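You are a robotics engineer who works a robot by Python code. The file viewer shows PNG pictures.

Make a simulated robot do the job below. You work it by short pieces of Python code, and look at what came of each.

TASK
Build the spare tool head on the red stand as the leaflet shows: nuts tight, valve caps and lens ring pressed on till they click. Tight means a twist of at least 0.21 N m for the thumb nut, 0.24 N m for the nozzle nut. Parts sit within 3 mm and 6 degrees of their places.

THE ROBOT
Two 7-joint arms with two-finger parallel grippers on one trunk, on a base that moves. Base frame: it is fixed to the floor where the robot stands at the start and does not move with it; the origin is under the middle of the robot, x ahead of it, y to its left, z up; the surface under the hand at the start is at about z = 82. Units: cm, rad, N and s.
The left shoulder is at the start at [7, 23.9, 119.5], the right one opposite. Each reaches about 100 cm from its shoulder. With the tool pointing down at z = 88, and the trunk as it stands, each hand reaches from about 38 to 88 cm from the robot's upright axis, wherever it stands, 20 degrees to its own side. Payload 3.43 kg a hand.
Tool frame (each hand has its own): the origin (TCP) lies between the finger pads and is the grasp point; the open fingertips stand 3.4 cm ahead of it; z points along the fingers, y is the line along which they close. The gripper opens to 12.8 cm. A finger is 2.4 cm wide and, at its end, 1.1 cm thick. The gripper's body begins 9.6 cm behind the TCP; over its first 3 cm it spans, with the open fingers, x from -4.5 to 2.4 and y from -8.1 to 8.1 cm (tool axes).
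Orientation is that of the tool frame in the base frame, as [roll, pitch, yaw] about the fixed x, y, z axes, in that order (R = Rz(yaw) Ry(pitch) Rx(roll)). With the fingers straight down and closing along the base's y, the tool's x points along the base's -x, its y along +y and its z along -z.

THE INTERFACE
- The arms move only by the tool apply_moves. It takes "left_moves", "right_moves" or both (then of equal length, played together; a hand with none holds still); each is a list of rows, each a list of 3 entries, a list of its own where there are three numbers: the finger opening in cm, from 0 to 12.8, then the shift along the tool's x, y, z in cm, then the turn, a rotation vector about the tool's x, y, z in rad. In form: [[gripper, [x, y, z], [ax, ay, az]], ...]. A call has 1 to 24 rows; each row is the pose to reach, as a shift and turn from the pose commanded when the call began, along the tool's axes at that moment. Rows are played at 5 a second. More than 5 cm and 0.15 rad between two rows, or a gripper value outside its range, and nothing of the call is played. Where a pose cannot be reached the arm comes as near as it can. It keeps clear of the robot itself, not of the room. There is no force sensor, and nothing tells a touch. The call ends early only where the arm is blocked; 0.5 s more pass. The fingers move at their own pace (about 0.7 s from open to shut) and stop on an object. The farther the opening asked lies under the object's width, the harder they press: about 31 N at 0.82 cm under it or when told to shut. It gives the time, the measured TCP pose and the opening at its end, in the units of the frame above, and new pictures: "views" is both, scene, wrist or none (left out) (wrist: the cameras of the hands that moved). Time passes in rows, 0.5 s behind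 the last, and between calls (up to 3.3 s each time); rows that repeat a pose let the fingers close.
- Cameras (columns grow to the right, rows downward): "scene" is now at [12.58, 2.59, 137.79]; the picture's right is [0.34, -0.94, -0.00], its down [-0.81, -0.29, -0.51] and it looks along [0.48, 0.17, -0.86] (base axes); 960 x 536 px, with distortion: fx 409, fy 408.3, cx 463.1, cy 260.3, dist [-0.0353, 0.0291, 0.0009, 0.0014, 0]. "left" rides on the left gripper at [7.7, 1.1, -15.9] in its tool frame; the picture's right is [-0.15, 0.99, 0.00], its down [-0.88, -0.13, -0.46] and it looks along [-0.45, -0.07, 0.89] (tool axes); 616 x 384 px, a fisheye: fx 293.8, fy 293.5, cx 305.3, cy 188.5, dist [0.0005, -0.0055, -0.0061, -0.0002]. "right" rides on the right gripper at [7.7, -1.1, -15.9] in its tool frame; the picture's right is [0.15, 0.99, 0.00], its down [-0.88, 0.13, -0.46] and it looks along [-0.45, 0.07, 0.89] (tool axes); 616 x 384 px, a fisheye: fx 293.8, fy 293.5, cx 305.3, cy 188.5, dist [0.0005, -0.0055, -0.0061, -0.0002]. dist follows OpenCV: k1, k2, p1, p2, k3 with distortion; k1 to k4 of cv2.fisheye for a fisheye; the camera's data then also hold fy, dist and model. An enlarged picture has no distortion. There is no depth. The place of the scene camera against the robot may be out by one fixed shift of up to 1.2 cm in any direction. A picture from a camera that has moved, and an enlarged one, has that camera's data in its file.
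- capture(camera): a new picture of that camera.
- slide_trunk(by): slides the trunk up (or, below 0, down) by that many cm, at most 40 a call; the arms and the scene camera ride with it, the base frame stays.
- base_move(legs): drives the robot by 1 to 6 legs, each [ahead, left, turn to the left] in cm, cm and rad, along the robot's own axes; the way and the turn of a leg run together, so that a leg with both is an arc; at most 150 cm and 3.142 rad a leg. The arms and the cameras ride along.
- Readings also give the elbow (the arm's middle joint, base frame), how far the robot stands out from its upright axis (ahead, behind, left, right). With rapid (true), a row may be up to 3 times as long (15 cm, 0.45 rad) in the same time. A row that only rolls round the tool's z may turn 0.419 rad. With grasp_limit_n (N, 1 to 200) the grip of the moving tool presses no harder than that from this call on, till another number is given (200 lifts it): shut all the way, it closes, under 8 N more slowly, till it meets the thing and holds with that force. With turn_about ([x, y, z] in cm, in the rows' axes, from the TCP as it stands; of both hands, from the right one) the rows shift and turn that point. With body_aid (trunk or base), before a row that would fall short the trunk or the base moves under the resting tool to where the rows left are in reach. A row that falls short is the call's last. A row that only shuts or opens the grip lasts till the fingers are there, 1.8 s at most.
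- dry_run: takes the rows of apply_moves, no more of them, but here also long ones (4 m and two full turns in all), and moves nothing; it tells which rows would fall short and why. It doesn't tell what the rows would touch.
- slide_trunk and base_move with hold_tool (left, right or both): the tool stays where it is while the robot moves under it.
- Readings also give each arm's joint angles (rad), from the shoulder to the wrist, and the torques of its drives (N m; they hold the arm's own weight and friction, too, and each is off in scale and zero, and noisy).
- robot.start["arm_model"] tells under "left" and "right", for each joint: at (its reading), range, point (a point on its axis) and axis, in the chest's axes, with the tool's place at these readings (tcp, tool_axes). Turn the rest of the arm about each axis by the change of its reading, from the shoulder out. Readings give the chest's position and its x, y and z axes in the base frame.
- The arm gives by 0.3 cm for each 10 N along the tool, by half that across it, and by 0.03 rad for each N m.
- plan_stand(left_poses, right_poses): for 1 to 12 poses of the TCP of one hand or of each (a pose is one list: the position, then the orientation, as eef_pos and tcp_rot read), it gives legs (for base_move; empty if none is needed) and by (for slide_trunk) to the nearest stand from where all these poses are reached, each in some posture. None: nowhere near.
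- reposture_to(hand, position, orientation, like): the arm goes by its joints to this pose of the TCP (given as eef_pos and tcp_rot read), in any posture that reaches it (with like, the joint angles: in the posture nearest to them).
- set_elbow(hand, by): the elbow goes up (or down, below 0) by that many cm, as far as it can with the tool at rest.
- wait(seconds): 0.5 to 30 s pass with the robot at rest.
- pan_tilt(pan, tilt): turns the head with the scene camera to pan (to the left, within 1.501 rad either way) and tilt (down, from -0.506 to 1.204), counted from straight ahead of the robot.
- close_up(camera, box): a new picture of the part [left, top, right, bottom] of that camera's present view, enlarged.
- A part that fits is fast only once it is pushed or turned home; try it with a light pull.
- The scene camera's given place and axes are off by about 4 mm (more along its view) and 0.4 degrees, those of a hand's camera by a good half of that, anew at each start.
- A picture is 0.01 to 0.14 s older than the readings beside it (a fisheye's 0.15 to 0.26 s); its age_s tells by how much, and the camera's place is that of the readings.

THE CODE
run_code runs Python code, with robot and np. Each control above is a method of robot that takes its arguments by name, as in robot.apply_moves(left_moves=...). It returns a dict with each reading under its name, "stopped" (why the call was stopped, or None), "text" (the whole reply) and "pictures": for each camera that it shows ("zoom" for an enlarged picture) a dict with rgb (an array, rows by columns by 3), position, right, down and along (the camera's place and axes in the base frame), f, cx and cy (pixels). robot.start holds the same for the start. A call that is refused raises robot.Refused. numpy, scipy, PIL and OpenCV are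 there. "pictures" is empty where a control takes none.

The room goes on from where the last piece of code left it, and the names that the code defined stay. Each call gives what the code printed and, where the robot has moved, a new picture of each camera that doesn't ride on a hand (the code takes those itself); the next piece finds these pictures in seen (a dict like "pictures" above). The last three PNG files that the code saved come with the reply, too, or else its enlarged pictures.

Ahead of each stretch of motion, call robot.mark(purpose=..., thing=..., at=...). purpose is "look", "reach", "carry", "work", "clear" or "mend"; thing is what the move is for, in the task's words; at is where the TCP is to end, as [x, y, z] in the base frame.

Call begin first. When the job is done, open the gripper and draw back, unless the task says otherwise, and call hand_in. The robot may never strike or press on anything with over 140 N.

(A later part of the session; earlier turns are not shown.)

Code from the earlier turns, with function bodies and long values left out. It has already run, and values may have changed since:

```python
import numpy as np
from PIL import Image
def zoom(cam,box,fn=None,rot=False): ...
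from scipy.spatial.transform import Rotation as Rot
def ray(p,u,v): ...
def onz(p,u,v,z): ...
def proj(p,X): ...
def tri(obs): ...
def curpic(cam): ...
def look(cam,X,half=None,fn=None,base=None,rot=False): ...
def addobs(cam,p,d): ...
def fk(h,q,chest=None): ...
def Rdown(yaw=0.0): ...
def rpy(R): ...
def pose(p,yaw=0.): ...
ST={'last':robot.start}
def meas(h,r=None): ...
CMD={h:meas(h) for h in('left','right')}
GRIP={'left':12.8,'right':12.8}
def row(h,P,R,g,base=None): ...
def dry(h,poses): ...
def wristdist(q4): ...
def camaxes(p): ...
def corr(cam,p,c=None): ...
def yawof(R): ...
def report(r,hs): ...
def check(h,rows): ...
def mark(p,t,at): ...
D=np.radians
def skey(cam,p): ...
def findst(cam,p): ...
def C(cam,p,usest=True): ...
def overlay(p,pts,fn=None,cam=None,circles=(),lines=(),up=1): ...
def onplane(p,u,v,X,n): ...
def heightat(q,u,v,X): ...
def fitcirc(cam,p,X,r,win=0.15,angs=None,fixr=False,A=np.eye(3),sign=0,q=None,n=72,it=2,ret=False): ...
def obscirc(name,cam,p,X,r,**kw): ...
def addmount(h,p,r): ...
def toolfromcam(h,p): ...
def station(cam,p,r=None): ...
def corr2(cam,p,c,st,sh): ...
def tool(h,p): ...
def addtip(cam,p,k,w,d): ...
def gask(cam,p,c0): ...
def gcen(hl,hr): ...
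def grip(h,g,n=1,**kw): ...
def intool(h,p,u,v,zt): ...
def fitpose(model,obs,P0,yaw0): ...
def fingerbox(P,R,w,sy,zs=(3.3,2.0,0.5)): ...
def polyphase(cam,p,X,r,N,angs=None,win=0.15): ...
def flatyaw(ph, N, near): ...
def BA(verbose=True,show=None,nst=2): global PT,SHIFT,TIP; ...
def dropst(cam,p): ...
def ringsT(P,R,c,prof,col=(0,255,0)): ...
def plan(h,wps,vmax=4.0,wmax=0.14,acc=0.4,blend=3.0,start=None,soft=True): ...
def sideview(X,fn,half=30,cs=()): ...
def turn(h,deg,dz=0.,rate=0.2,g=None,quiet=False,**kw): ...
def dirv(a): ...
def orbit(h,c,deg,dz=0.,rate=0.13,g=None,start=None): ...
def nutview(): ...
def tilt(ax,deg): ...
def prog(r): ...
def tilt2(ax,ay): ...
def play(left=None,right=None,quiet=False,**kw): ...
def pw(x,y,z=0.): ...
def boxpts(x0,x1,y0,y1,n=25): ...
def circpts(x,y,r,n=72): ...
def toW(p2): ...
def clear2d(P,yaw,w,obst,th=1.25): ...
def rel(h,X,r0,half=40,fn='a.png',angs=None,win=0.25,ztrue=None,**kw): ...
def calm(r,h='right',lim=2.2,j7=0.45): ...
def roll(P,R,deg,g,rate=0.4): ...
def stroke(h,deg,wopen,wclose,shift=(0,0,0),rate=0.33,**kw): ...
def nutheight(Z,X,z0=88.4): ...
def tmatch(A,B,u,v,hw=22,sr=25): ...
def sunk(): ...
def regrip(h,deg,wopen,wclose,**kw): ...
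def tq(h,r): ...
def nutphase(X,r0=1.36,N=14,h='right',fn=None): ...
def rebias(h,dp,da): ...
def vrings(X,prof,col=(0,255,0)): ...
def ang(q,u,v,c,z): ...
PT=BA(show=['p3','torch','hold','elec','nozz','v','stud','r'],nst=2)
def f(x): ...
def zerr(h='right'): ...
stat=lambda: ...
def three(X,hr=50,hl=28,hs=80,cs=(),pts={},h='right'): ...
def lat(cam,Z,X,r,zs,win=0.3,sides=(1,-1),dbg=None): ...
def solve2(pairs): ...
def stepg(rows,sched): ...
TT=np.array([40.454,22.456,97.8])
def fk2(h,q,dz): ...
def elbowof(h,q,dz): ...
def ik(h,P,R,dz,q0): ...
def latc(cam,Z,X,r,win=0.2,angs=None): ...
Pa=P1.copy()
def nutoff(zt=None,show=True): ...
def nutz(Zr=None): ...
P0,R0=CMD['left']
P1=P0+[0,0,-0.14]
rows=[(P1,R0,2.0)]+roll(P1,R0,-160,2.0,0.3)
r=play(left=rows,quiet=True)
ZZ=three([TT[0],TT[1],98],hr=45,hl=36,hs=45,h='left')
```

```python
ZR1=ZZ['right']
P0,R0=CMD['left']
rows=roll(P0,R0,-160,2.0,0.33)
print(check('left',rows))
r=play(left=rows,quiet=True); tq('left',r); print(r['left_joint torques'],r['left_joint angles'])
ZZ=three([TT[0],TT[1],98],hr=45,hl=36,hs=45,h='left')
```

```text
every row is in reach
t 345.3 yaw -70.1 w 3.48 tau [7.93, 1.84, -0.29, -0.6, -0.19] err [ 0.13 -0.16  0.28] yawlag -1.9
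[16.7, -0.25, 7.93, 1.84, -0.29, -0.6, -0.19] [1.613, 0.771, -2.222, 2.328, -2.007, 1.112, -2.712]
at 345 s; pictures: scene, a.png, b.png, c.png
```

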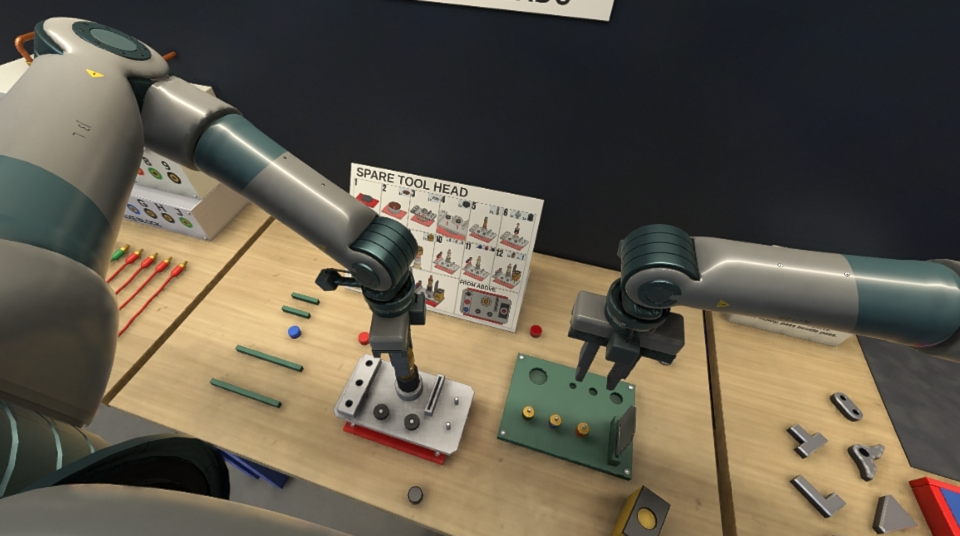

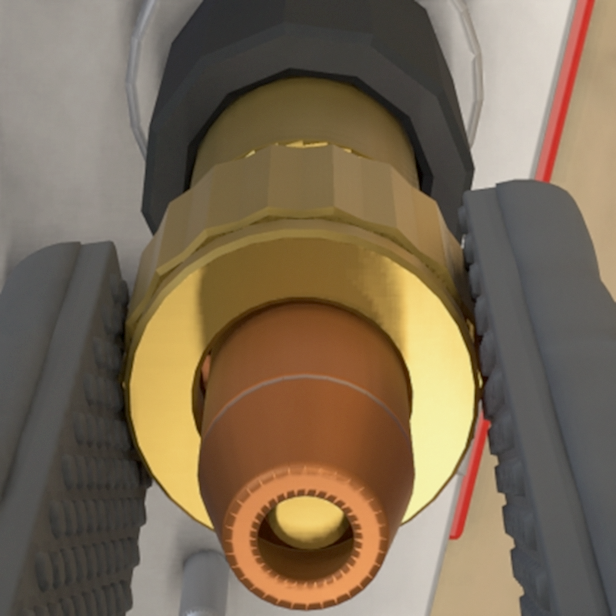

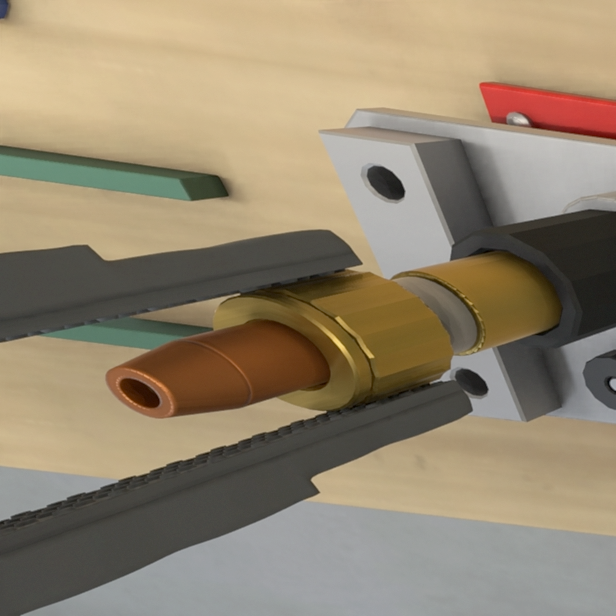

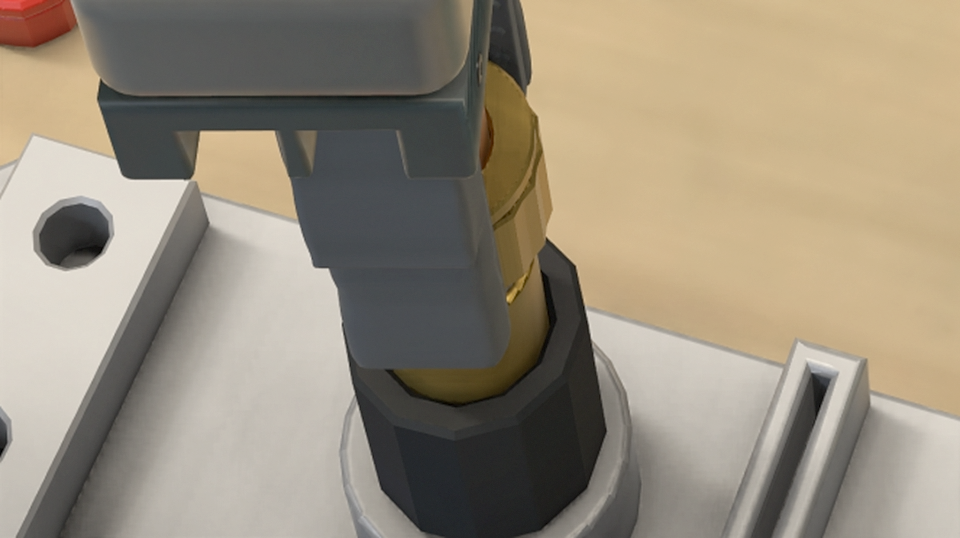

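```python
def rawroll(deg,g,rate,a0=0.,sh=(0,0,0)):
    L=abs(D(deg))/rate; tail=[0.5,0.1]; N=0
    while True:
        v=np.concatenate([np.minimum(1,np.arange(1,N+1)*0.6),tail])
        if v.sum()>=L: break
        N+=1
    return [[g,list(sh),[0,0,float(a0-D(deg)*x)]] for x in np.cumsum(v)/v.sum()]
def rawplay(h,rows,dryonly=False,**kw):
    if dryonly: return robot.dry_run(**{h+'_moves':rows})['text']
    r=robot.apply_moves(**{h+'_moves':rows},**kw); ST['last']=r
    P,R=CMD[h]; g,s,a=rows[-1]; CMD[h]=(P+R@np.array(s,float),R@Rot.from_rotvec(a).as_matrix()); GRIP[h]=g
    if r['stopped'] or 'short' in r['text']:
        CMD[h]=meas(h,r); raise RuntimeError(r['text'])
    return r
back=[[4.8,[0,0,0],[0,0,0]]]+rawroll(320,4.8,0.41)
back+=[[2.0,[0,0,0],back[-1][2]]]
print(len(back),rawplay('left',back,True))
NUTDEG=320
def gap(Zr):
    q=C('right',Zr); return q
def bigstroke(deg=320,cw=None):
    global NUTDEG
    cw=cw or deg
    back=[[4.8,[0,0,0],[0,0,0]]]+rawroll(deg,4.8,0.41); back+=[[2.0,[0,0,0],back[-1][2]]]
    r=rawplay('left',back); tq('left',r)
    assert r['left_width']<3.7 and calm(r,'left')
    sh=[0,0,0.13*cw/320]
    r=rawplay('left',[[2.0,sh,[0,0,0]]]+rawroll(-cw,2.0,0.35,sh=sh)); NUTDEG+=cw; tq('left',r); print(NUTDEG,r['left_elbow'])
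    return r
```

```text
18 every row is in reach
at 345 s; pictures: scene
```

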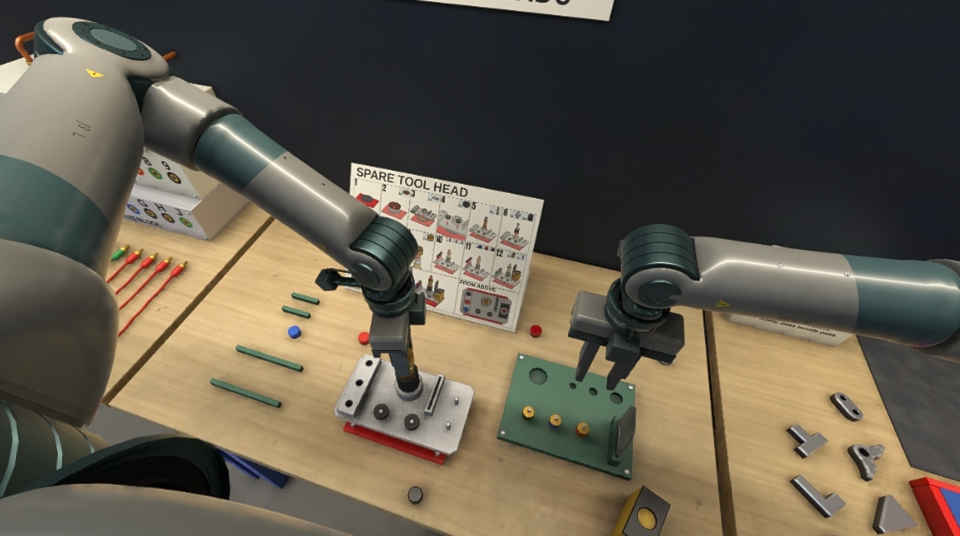

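```python
mark('work','nozzle nut',CMD['left'][0])
r=rawplay('left',[[4.8,[0,0,0],[0,0,0]]]+rawroll(320,4.8,0.41)); tq('left',r); print(r['left_joint angles'],r['left_elbow'])
ZZ=three([TT[0],TT[1],98],hr=45,hl=36,hs=45,h='left')
d=rel('left',[TT[0]+0.1,TT[1]-0.1,99.92],1.63,half=40,fn='a.png',win=0.2,angs=[(-50,10),(130,190)],fixr=True)
d=rel('left',[TT[0]+0.1,TT[1]-0.1,102.65],0.41,half=40,fn=None,win=0.2)
```

```text
t 349.3 yaw -110.0 w 4.85 tau [8.67, 3.52, 0.24, -0.06, -0.1] err [ 0.12 -0.09  0.01] yawlag -0.7
[0.955, 0.885, -1.401, 2.325, -2.068, 1.597, 2.621] [31.62, 55.19, 125.37]
rel [-0.007  0.122 -0.996] in tool [ 0.116 -0.051  0.995] r 1.630 e 0.007 camTCP [ 40.62   22.095 100.911] tcp [ 40.67  22.35 100.92]
rel [-0.036  0.241  1.734] in tool [ 0.206 -0.112 -1.736] r 0.533 e 0.018 camTCP [ 40.62   22.095 100.911] tcp [ 40.67  22.35 100.92]
at 349 s; pictures: scene, b.png, c.png, a.png
```

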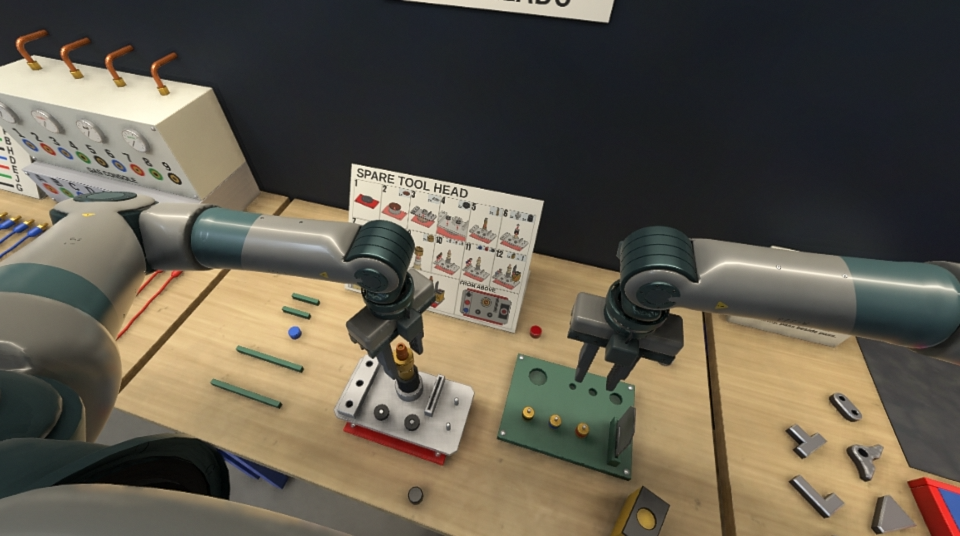

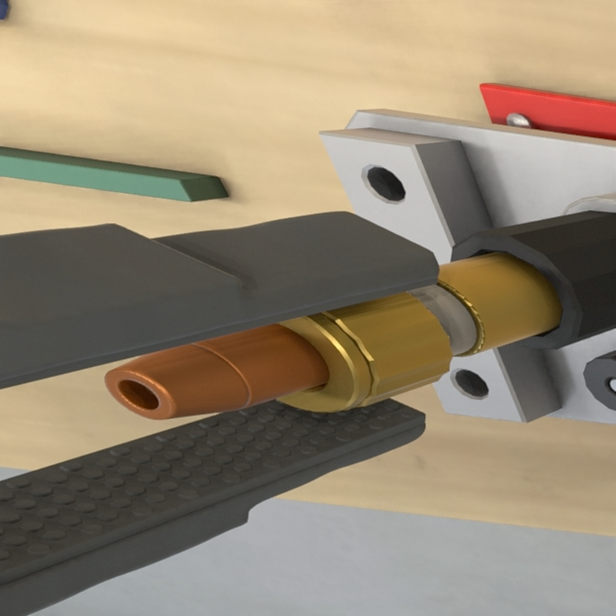

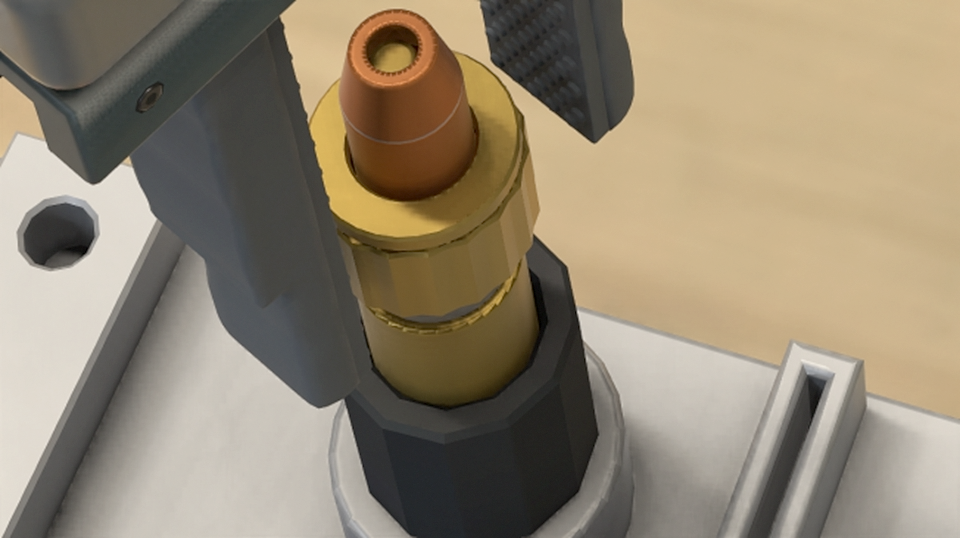

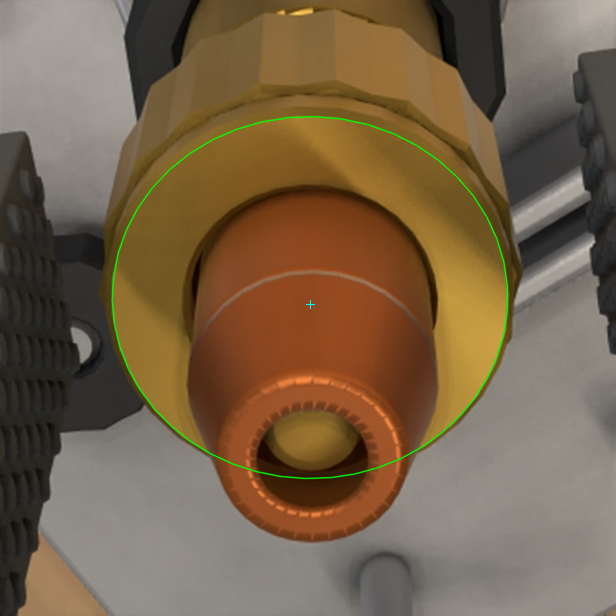

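```python
P0,R0=CMD['left']; P1=P0+[0,0.07,0]
r=play(left=[(P1,R0,4.8),(P1,R0,2.0)],quiet=True); tq('left',r)
assert r['left_width']<3.7
sh=[0,0,0.13]
r=rawplay('left',[[2.0,sh,[0,0,0]]]+rawroll(-320,2.0,0.35,sh=sh)); NUTDEG+=320; tq('left',r); print(NUTDEG,r['left_elbow'])
Zr=look('right',[TT[0],TT[1],98],half=20); Image.fromarray(Zr['rgb']).save('a.png')
if abs(r['left_joint torques'][6]+0.13)<0.2:
    r=bigstroke()
    Zr2=look('right',[TT[0],TT[1],98],half=20); Image.fromarray(Zr2['rgb']).save('b.png')
```

```text
t 350.1 yaw -109.9 w 3.51 tau [8.27, 3.84, 0.09, -0.03, -0.08] err [0.02 0.03 0.03] yawlag 1.3
t 354.3 yaw -70.1 w 3.51 tau [6.46, 3.19, 0.46, -0.49, -0.16] err [ 0.   -0.07 -0.04] yawlag -1.9
640 [39.34, 51.7, 140.45]
t 359.2 yaw -109.9 w 3.53 tau [7.74, 3.07, 0.07, -0.13, -0.12] err [-0.12 -0.15  0.09] yawlag 2.3
t 363.4 yaw -69.9 w 3.54 tau [8.08, 2.27, -0.18, -0.1, -0.18] err [ 0.07 -0.13  0.05] yawlag 2.1
960 [39.71, 51.76, 140.9]
at 363 s; pictures: scene, a.png, b.png
```

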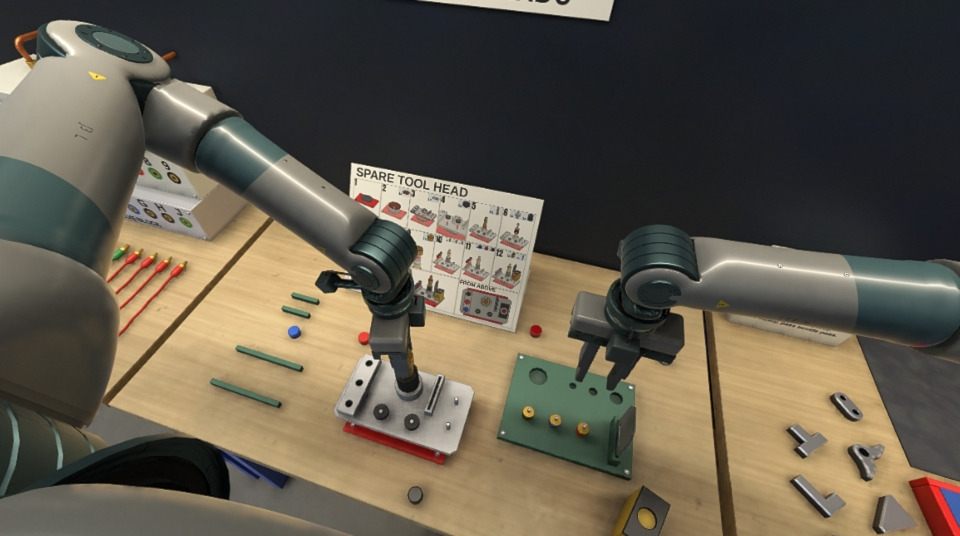

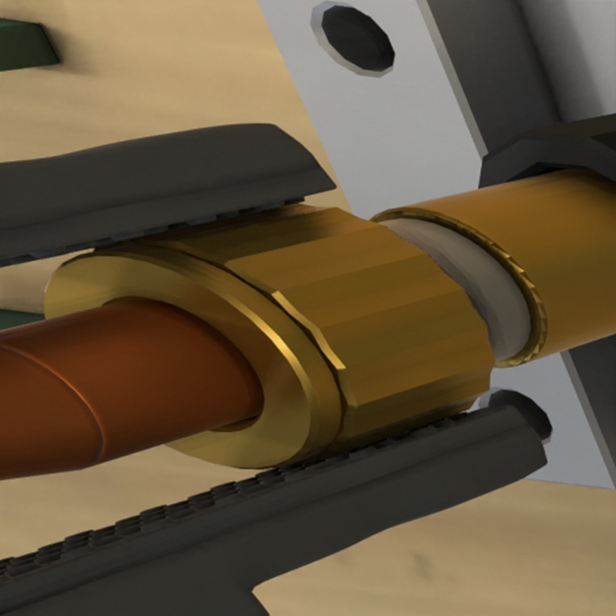

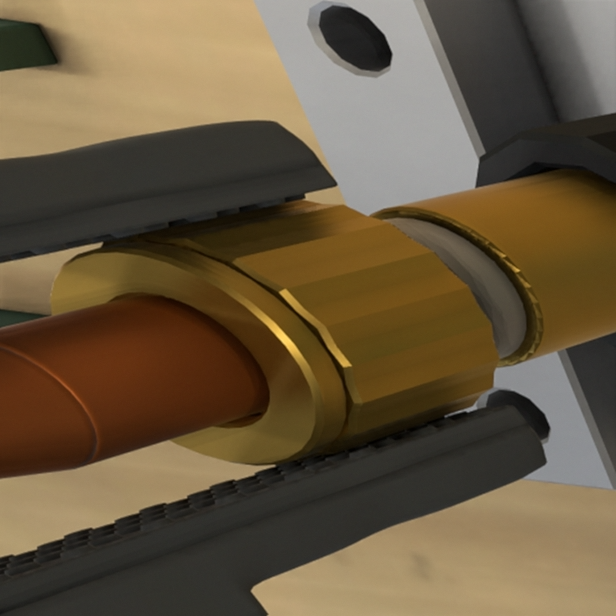

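```python
back=[[4.8,[0,0,0],[0,0,0]]]+rawroll(320,4.8,0.41); back+=[[2.0,[0,0,0],back[-1][2]]]
r=rawplay('left',back); tq('left',r)
for k in range(3):
    sh=[0,0,0.13 if k==0 else 0]
    r=rawplay('left',([[2.0,sh,[0,0,0]]] if k==0 else [])+rawroll(-(120 if k==0 else 100),2.0,0.3,sh=sh)); NUTDEG+=(120 if k==0 else 100); print(NUTDEG,end=' '); tq('left',r)
    if abs(r['left_joint torques'][6]+0.15)>0.15: break
Zr2=look('right',[TT[0],TT[1],98],half=20); Image.fromarray(Zr2['rgb']).save('b.png')
```

```text
t 368.2 yaw -109.8 w 3.48 tau [8.67, 3.32, 0.12, -0.17, -0.14] err [-0.01 -0.06 -0.13] yawlag 4.3
1080 t 370.6 yaw 129.8 w 3.46 tau [7.88, 2.6, -0.24, -0.61, -0.18] err [ 0.   -0.18  0.21] yawlag -4.3
1180 t 372.7 yaw 29.9 w 3.46 tau [9.36, 3.39, -0.32, -1.04, -0.17] err [ 0.   -0.19  0.07] yawlag -1.0
1280 t 374.8 yaw -69.9 w 3.46 tau [8.25, 1.94, -0.06, -0.4, -0.18] err [-0.05 -0.14 -0.08] yawlag 2.1
at 375 s; pictures: scene, b.png
```

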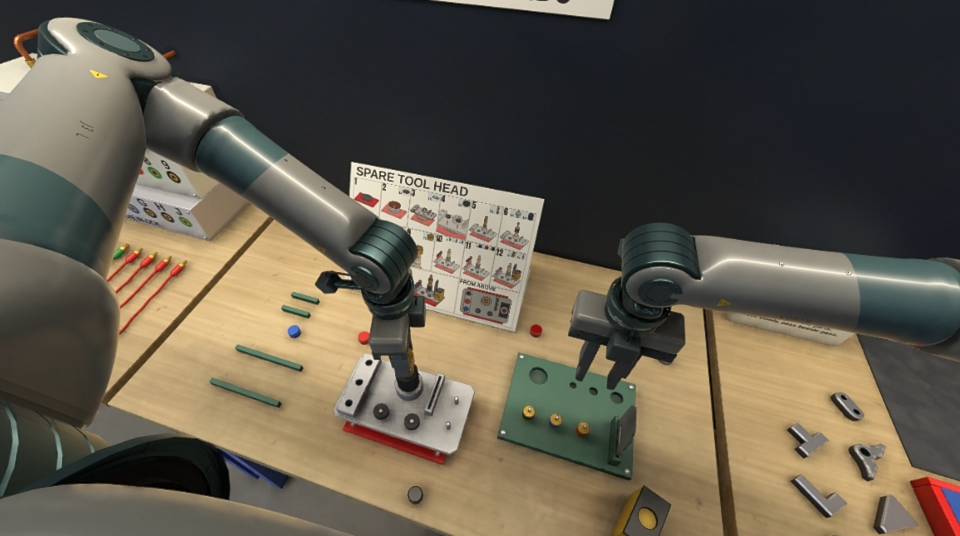

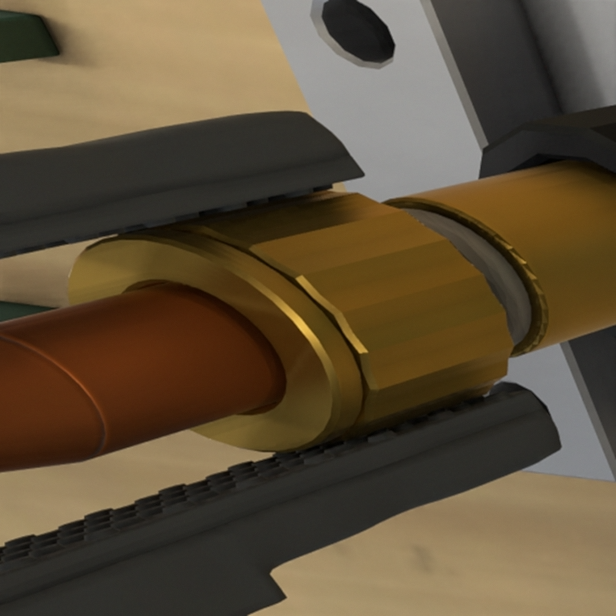

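```python
back=[[4.8,[0,0,0],[0,0,0]]]+rawroll(300,4.8,0.41); back+=[[2.0,[0,0,0],back[-1][2]]]
r=rawplay('left',back); tq('left',r); t0=r['left_joint torques'][6]
for k,dg in enumerate([100,60,50,45,45]):
    sh=[0,0,0.15 if k==0 else 0]
    r=rawplay('left',([[2.0,sh,[0,0,0]]] if k==0 else [])+rawroll(-dg,2.0,0.25,sh=sh)); NUTDEG+=dg; print(NUTDEG,end=' '); tq('left',r)
    if abs(r['left_joint torques'][6]+0.15)>0.13: break
Zr2=look('right',[TT[0],TT[1],98],half=20); Image.fromarray(Zr2['rgb']).save('b.png')
Zl=look('left',[TT[0],TT[1],99.5],half=45); Image.fromarray(Zl['rgb']).save('a.png')
```

```text
t 379.4 yaw -129.9 w 3.46 tau [8.81, 3.4, 0.08, -0.41, -0.09] err [ 0.02 -0.11 -0.  ] yawlag 1.3
1380 t 381.7 yaw 130.4 w 3.46 tau [8.27, 2.58, -0.45, -0.51, -0.43] err [-0.01 -0.1   0.1 ] yawlag 6.7
at 382 s; pictures: scene, b.png, a.png
```

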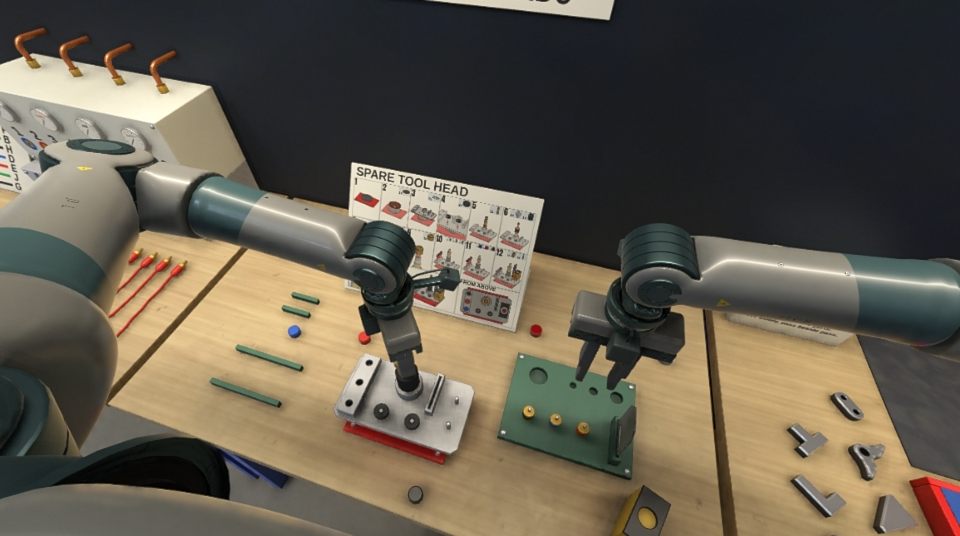

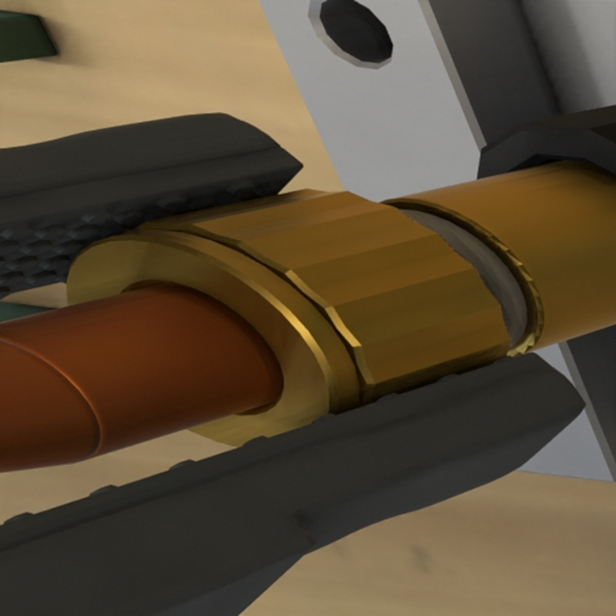

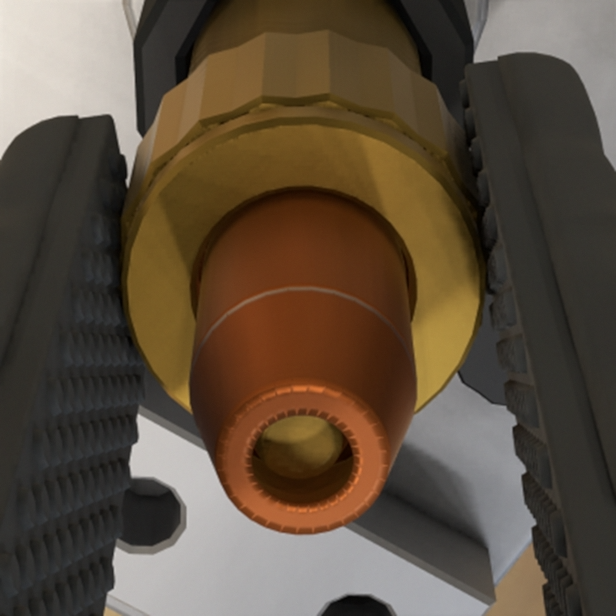

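```python
ZlA=Zl
for k in range(3):
    r=rawplay('left',rawroll(-8,2.0,0.08)); NUTDEG+=8; print(NUTDEG,end=' '); tq('left',r)
    if r['left_joint torques'][6]<-0.56: break
print([robot.capture(camera='left').get('left_joint torques',[0]*7)[6] for i in range(3)])
Zl=look('left',[TT[0],TT[1],99.5],half=45); Image.fromarray(Zl['rgb']).save('a.png')
Zr2=look('right',[TT[0],TT[1],98],half=20); Image.fromarray(Zr2['rgb']).save('b.png')
```

```text
1388 t 382.8 yaw 122.6 w 3.46 tau [7.98, 3.07, -0.48, -0.5, -0.62] err [ 0.02 -0.13  0.1 ] yawlag 10.3
[0, 0, 0]
at 383 s; pictures: scene, a.png, b.png
```

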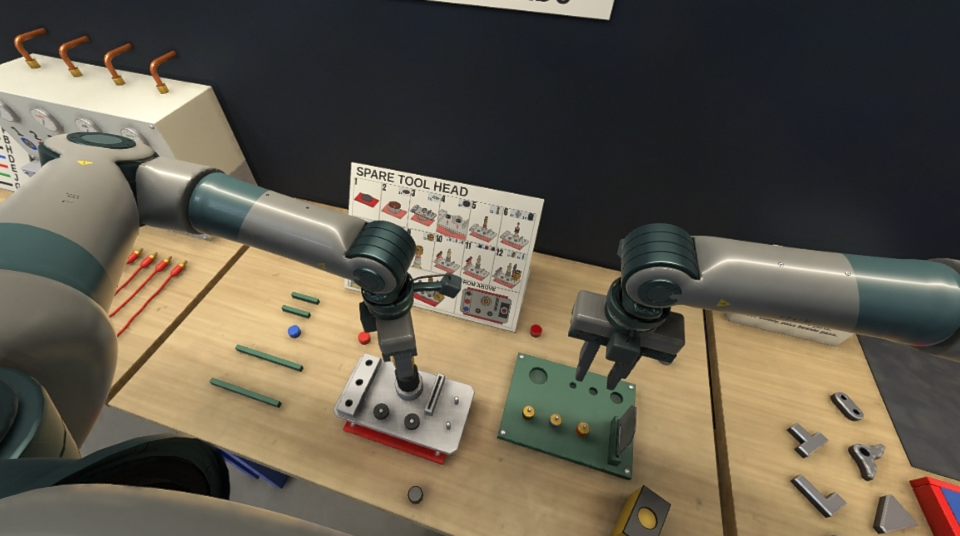

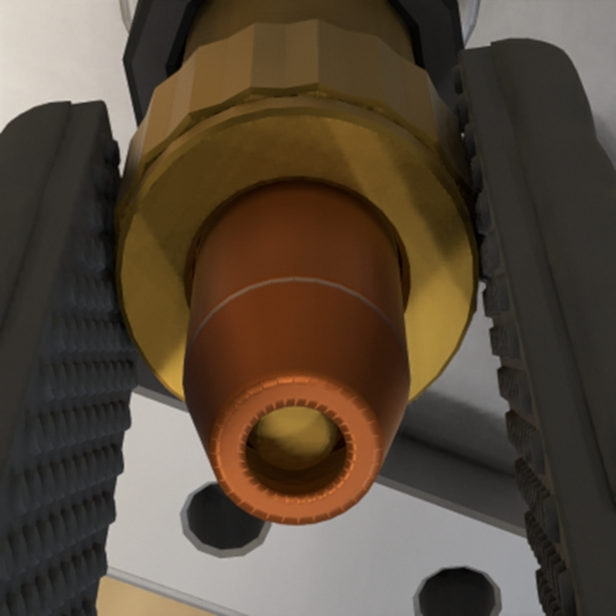

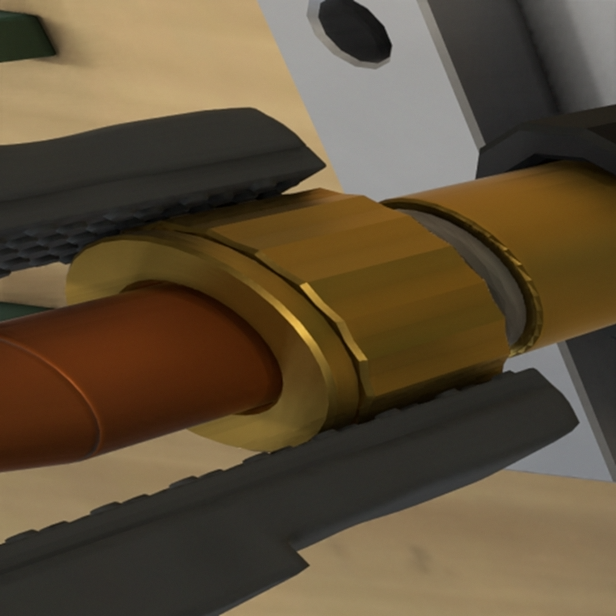

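```python
pr=curpic('right'); station('right',pr,ST['last']); Image.fromarray(pr['rgb']).save('a.png')
vK,vB,vR=PT['vK'].copy(),PT['vB'].copy(),PT['vR'].copy()
prof=[(87.66,0.3),(86.6,1.15),(84.1,1.15),(83.6,0.7)]
Zv=look('right',[43.8,-2.5,86],half=50,base=pr); overlay(Zv,{},'b.png','right',circles=vrings(vK,prof)+vrings(vB,prof))
Zs=look('scene',[43.9,-5,86],half=45); overlay(Zs,{},'c.png','scene',circles=vrings(vK,prof)+vrings(vB,prof))
```

```text
at 383 s; pictures: a.png, b.png, c.png
```

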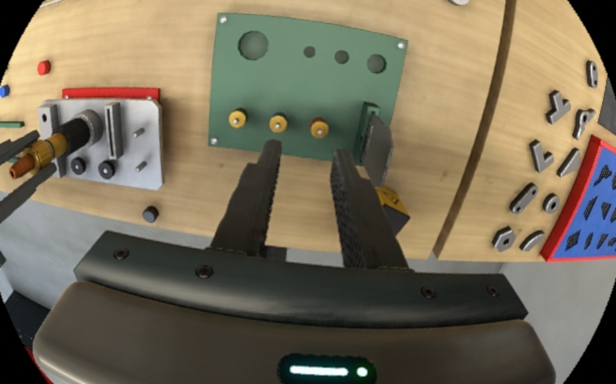

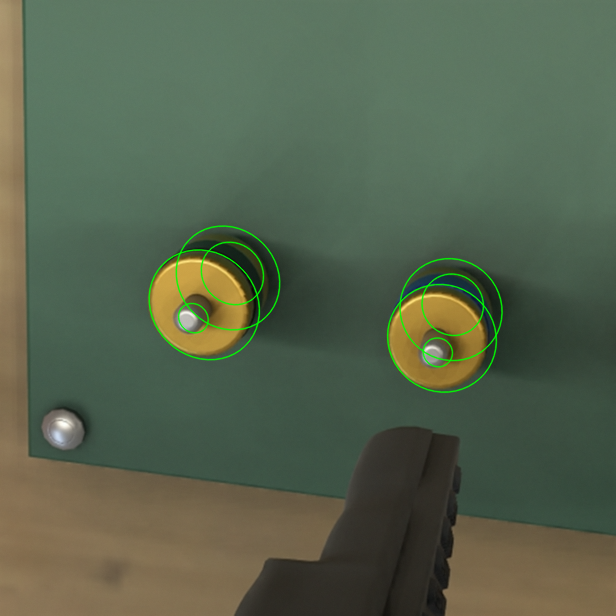

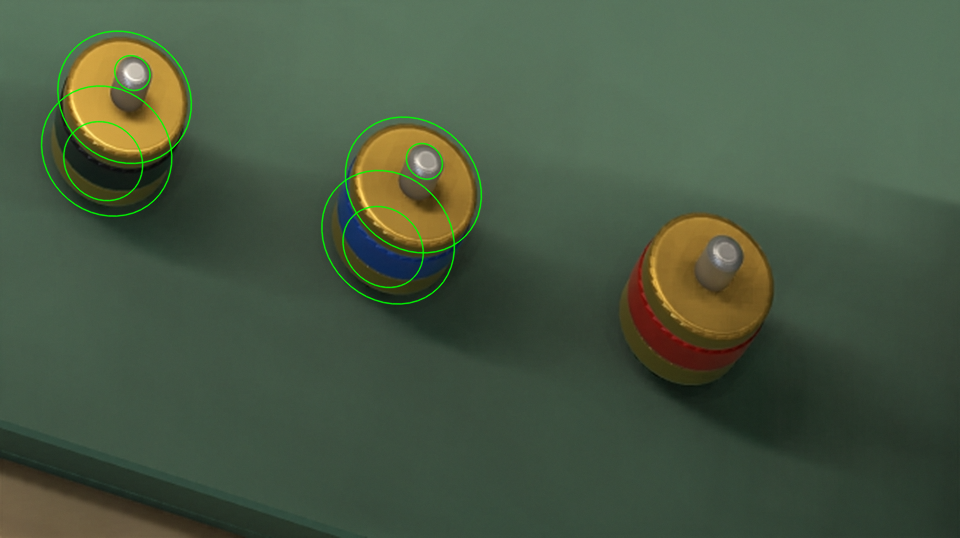

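```python
P0,R0=CMD['left']
mark('clear','nozzle nut',P0+dirv(302)*6)
play(left=[(P0,R0,5.2)],quiet=True)
Rv=Rdown(D(182)); Pg=np.array([vB[0]+0.05,vB[1]+0.05,88.35])
rowsL=plan('left',[(P0+dirv(302)*6.5+[0,0,0.8],R0,5.2),([Pg[0],Pg[1],97.5],Rv,3.7),(Pg,Rv,3.7)],blend=2.5,acc=0.3)
rowsL=stepg(rowsL,[(0,5.2),(0.45,3.7)])
rowsR=plan('right',[([36,-35,103],CMD['right'][1],7.0)],acc=0.4)
rowsR=stepg(rowsR,[(0,7.0)])
print(len(rowsL),len(rowsR))
for r_ in rowsL: print(np.round(r_[0],1),round(yawof(r_[1])))
print(robot.dry_run(left_moves=[row('left',*w) for w in rowsL],right_moves=[row('right',*w) for w in rowsR+[rowsR[-1]]*(len(rowsL)-len(rowsR))])['text'])
```

```text
16 12
[ 41.2  21.5 100.5] 122
[ 42.4  19.6 100.8] 122
[ 43.8  16.5 101. ] 123
[ 44.   13.8 100.6] 131
[ 44.   10.9 100.2] 139
[44.   8.1 99.7] 146
[44.   5.2 99.2] 154
[44.   2.4 98.7] 162
[44.  -0.5 98.2] 170
[44.  -3.2 97.7] 178
[44.  -4.9 95.4] -178
[44.  -4.9 91.6] -178
[44.  -4.9 89.4] -178
[44.  -4.9 88.6] -178
[44.  -4.9 88.4] -178
[44.  -4.9 88.4] -178
every row is in reach
at 383 s; pictures: scene
```

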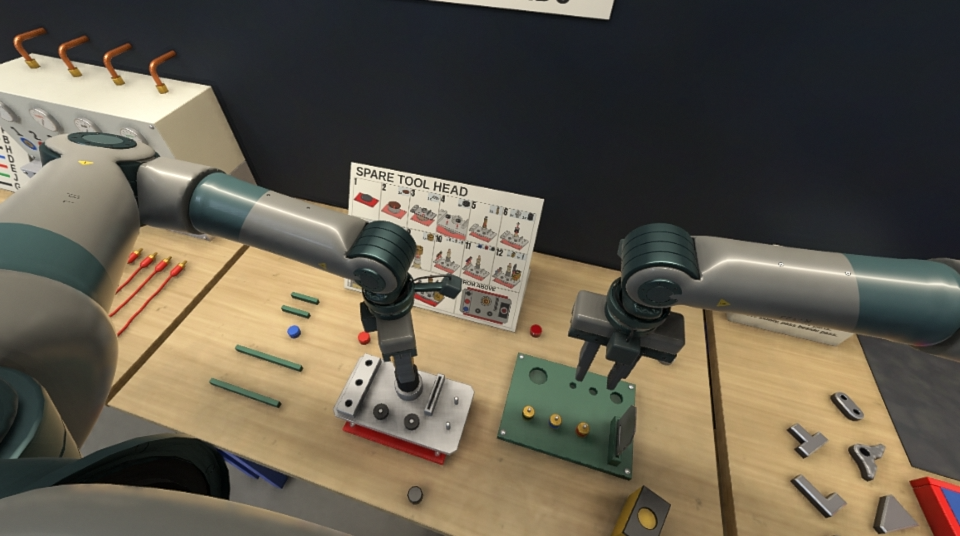

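```python
mark('reach','blue valve',Pg)
r=play(left=rowsL,right=rowsR)
ZZ=three([vB[0],vB[1],86],hr=45,hl=25,hs=40,h='left')
d=rel('left',[vB[0],vB[1],86.45],1.05,half=30,fn='a.png',win=0.25)
```

```text
left t 387.5 pos [43.98 -5.09 88.5 ] yaw -177.9 err [ 0.022 -0.182  0.15 ] aerr(mrad) [-0.309 -8.016  1.091] w 3.7 
   q [0.958, 0.183, -1.649, 1.735, -2.21, 1.494, 1.635] tau [18.84, -1.81, 8.81, 4.48, 0.08, -0.07, -0.06] elbow [41.61, 28.45, 116.67] chest [0.39, -0.2, 141.44]
right t 387.5 pos [ 35.88 -34.87 102.75] yaw -178.0 err [-0.12  0.13 -0.25] aerr(mrad) [-1.592 -0.056  0.093] w 7.05 
   q [1.265, 1.276, -1.773, 2.429, -2.018, 1.326, 1.183] tau [10.5, 2.49, 1.57, 2.98, -0.08, 0.14, -0.15] elbow [21.47, -64.02, 136.16] chest [0.39, -0.2, 141.44]
rel [-0.138  0.175 -2.031] in tool [-0.148 -0.179  2.03 ] r 1.019 e 0.009 camTCP [43.836 -5.283 88.463] tcp [43.98 -5.09 88.5 ]
at 387 s; pictures: scene, b.png, c.png, a.png
```

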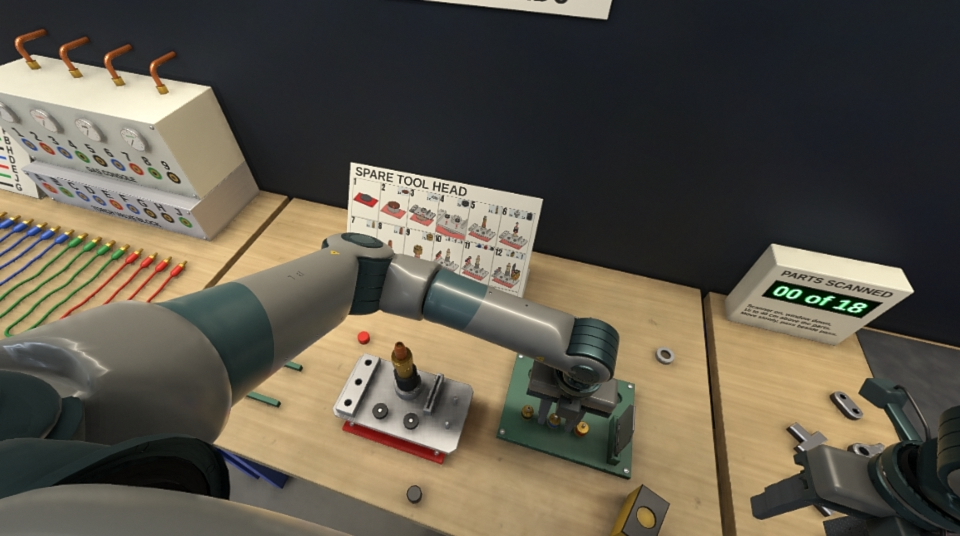

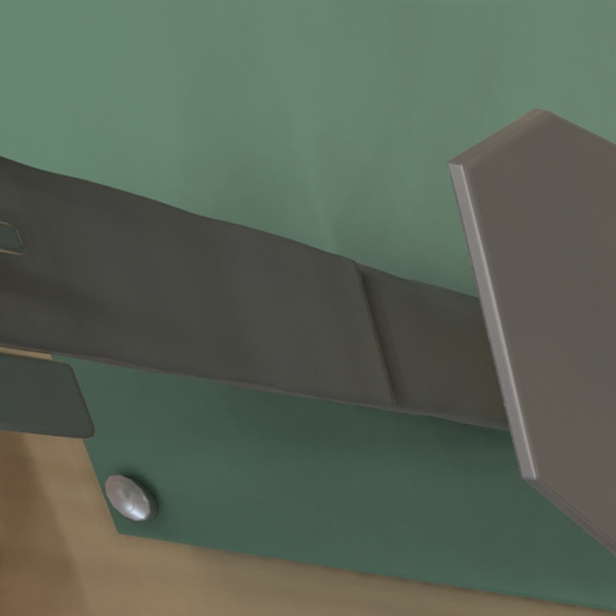

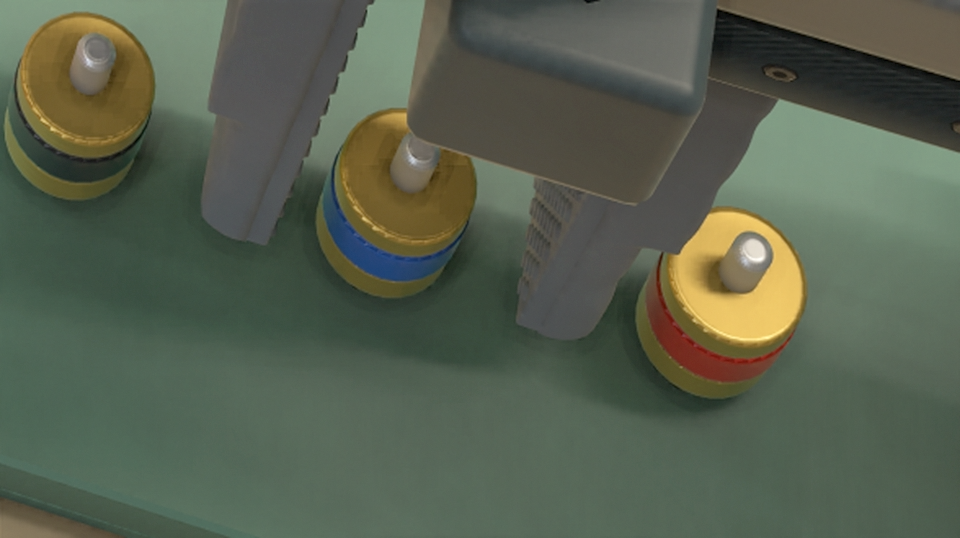

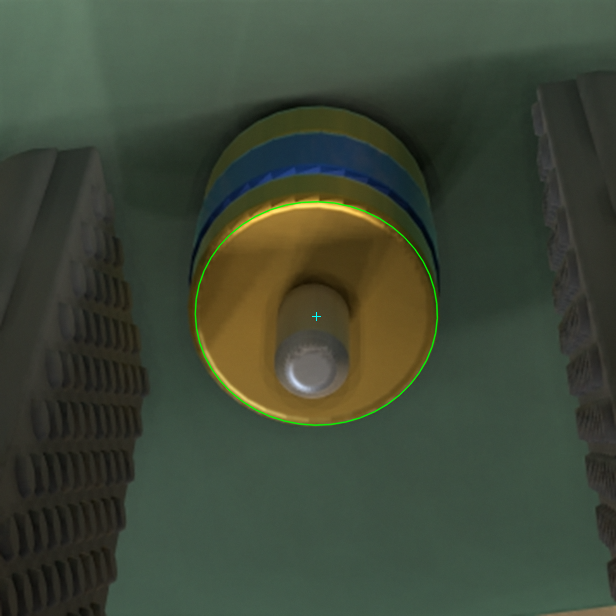

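```python
d1=rel('left',[vB[0]-0.2,vB[1]-0.1,86.45],1.07,half=30,fn=None,win=0.1,angs=[(90,270)],fixr=True)
d2=rel('left',[vB[0]-0.2,vB[1]-0.1,87.5],0.29,half=20,fn='b.png',win=0.12,angs=[(70,290)])
dd=(d1+d2)/2
P0,R0=CMD['left']; P1=P0+[dd[0]*0.8,dd[1]*0.8,-0.05]
r=play(left=[(P1,R0,3.7),(P1,R0,1.0)],quiet=True,grasp_limit_n=20); tq('left',r)
if r['left_width']>2.4: r=grip('left',1.0,quiet=True); tq('left',r)
d1=rel('left',[vB[0]-0.2,vB[1]-0.1,86.45],1.07,half=30,fn='a.png',win=0.15,angs=[(130,230),(-50,50)],fixr=True)
d2=rel('left',[vB[0]-0.2,vB[1]-0.1,87.5],0.29,half=20,fn='b.png',win=0.12,angs=[(70,290)])
```

```text
rel [-0.041  0.141 -2.031] in tool [-0.052 -0.142  2.031] r 1.070 e 0.019 camTCP [43.836 -5.283 88.463] tcp [43.98 -5.09 88.5 ]
rel [-0.161  0.123 -0.981] in tool [-0.164 -0.128  0.98 ] r 0.227 e 0.008 camTCP [43.836 -5.283 88.463] tcp [43.98 -5.09 88.5 ]
t 388.5 yaw -177.9 w 2.08 tau [9.01, 4.78, 0.12, -0.04, -0.06] err [ 0.053 -0.168  0.19 ] yawlag 1.1
rel [-0.161  0.048 -1.959] in tool [-0.168 -0.048  1.958] r 1.070 e 0.011 camTCP [43.94  -5.206 88.327] tcp [43.93 -4.97 88.49]
rel [-0.241  0.133 -0.909] in tool [-0.241 -0.138  0.908] r 0.319 e 0.016 camTCP [43.94  -5.206 88.327] tcp [43.93 -4.97 88.49]
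at 389 s; pictures: scene, a.png, b.png
```

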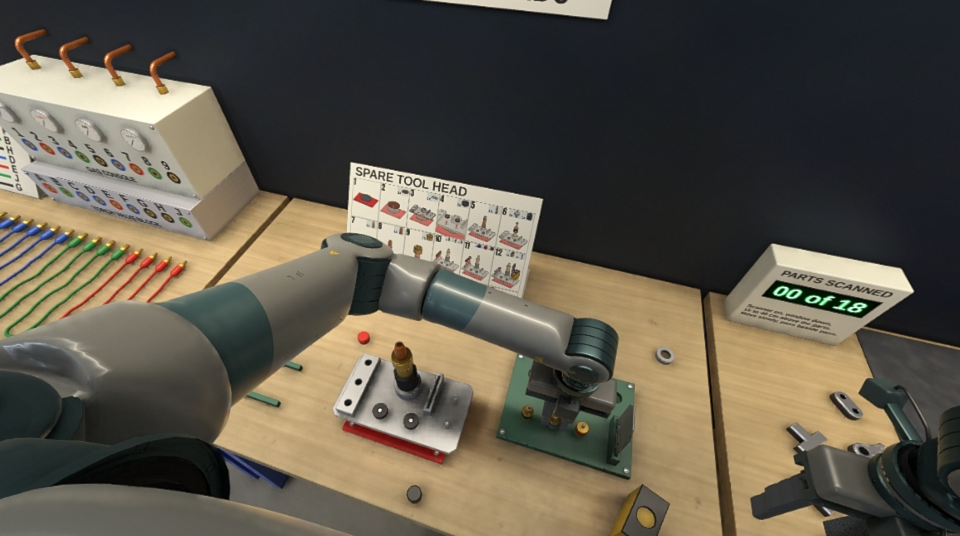

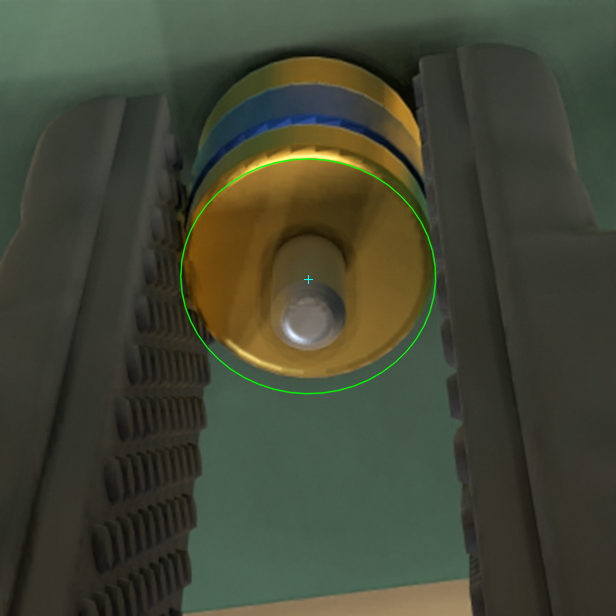

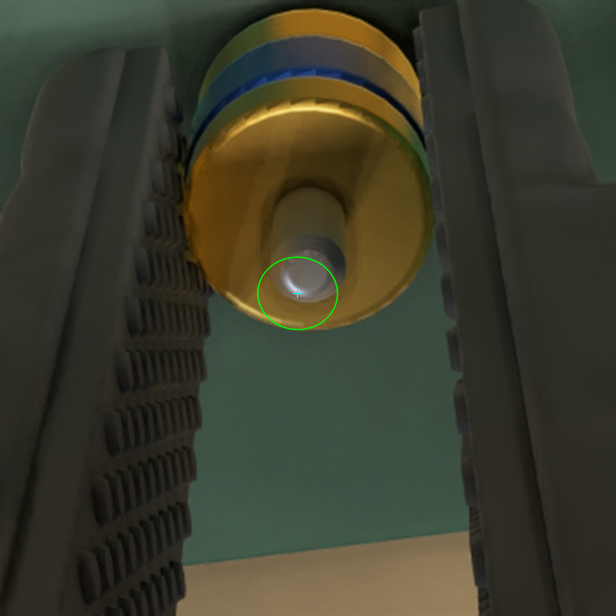

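```python
P0,R0=CMD['left']; vN,vM,vF=PT['p3vN'].copy(),PT['p3vM'].copy(),PT['p3vF'].copy()
Pt_=np.array([vN[0]+0.05,vN[1]+0.1,95.0])
rows=plan('left',[(P0+[0,0,8.5],R0,1.0),([33.6,18,97.2],R0,1.0),([Pt_[0],Pt_[1]-2.5,96.6],R0,1.0),(Pt_,R0,1.0)],blend=3,acc=0.25)
for r_ in rows: print(np.round(r_[0],1))
t=check('left',rows); print(t)
assert 'every row' in t
mark('carry','blue valve',[Pt_[0],Pt_[1],92.6])
r=play(left=rows)
ZZ=three([vN[0],vN[1],89.5],hr=45,hl=25,hs=40,h='left',cs=vrings(vN,[(88.4,0.8)]))
```

```text
[43.9 -4.8 89.2]
[43.9 -4.8 91.1]
[43.9 -4.8 93.9]
[43.1 -3.  96.7]
[41.5  0.4 96.9]
[40.   3.8 97. ]
[38.5  7.2 97. ]
[36.9 10.6 97.1]
[35.4 14.  97.1]
[34.  17.5 97.2]
[33.5 21.1 97. ]
[33.5 24.9 96.8]
[33.4 28.6 96.5]
[33.4 30.4 95.6]
[33.4 31.1 95.1]
[33.4 31.2 95. ]
[33.4 31.3 95. ]
every row is in reach
left t 393.0 pos [33.54 31.07 94.97] yaw -177.9 err [ 0.126 -0.192 -0.03 ] aerr(mrad) [ 2.768 -4.905  1.1  ] w 2.05 
   q [0.948, 1.15, -1.689, 2.384, -2.271, 1.312, 1.382] tau [9.84, 9.08, 7.07, 4.25, 0.05, -0.16, -0.1] elbow [23.26, 62.01, 129.27] chest [0.39, 0.05, 141.44]
at 393 s; pictures: scene, a.png, c.png
```

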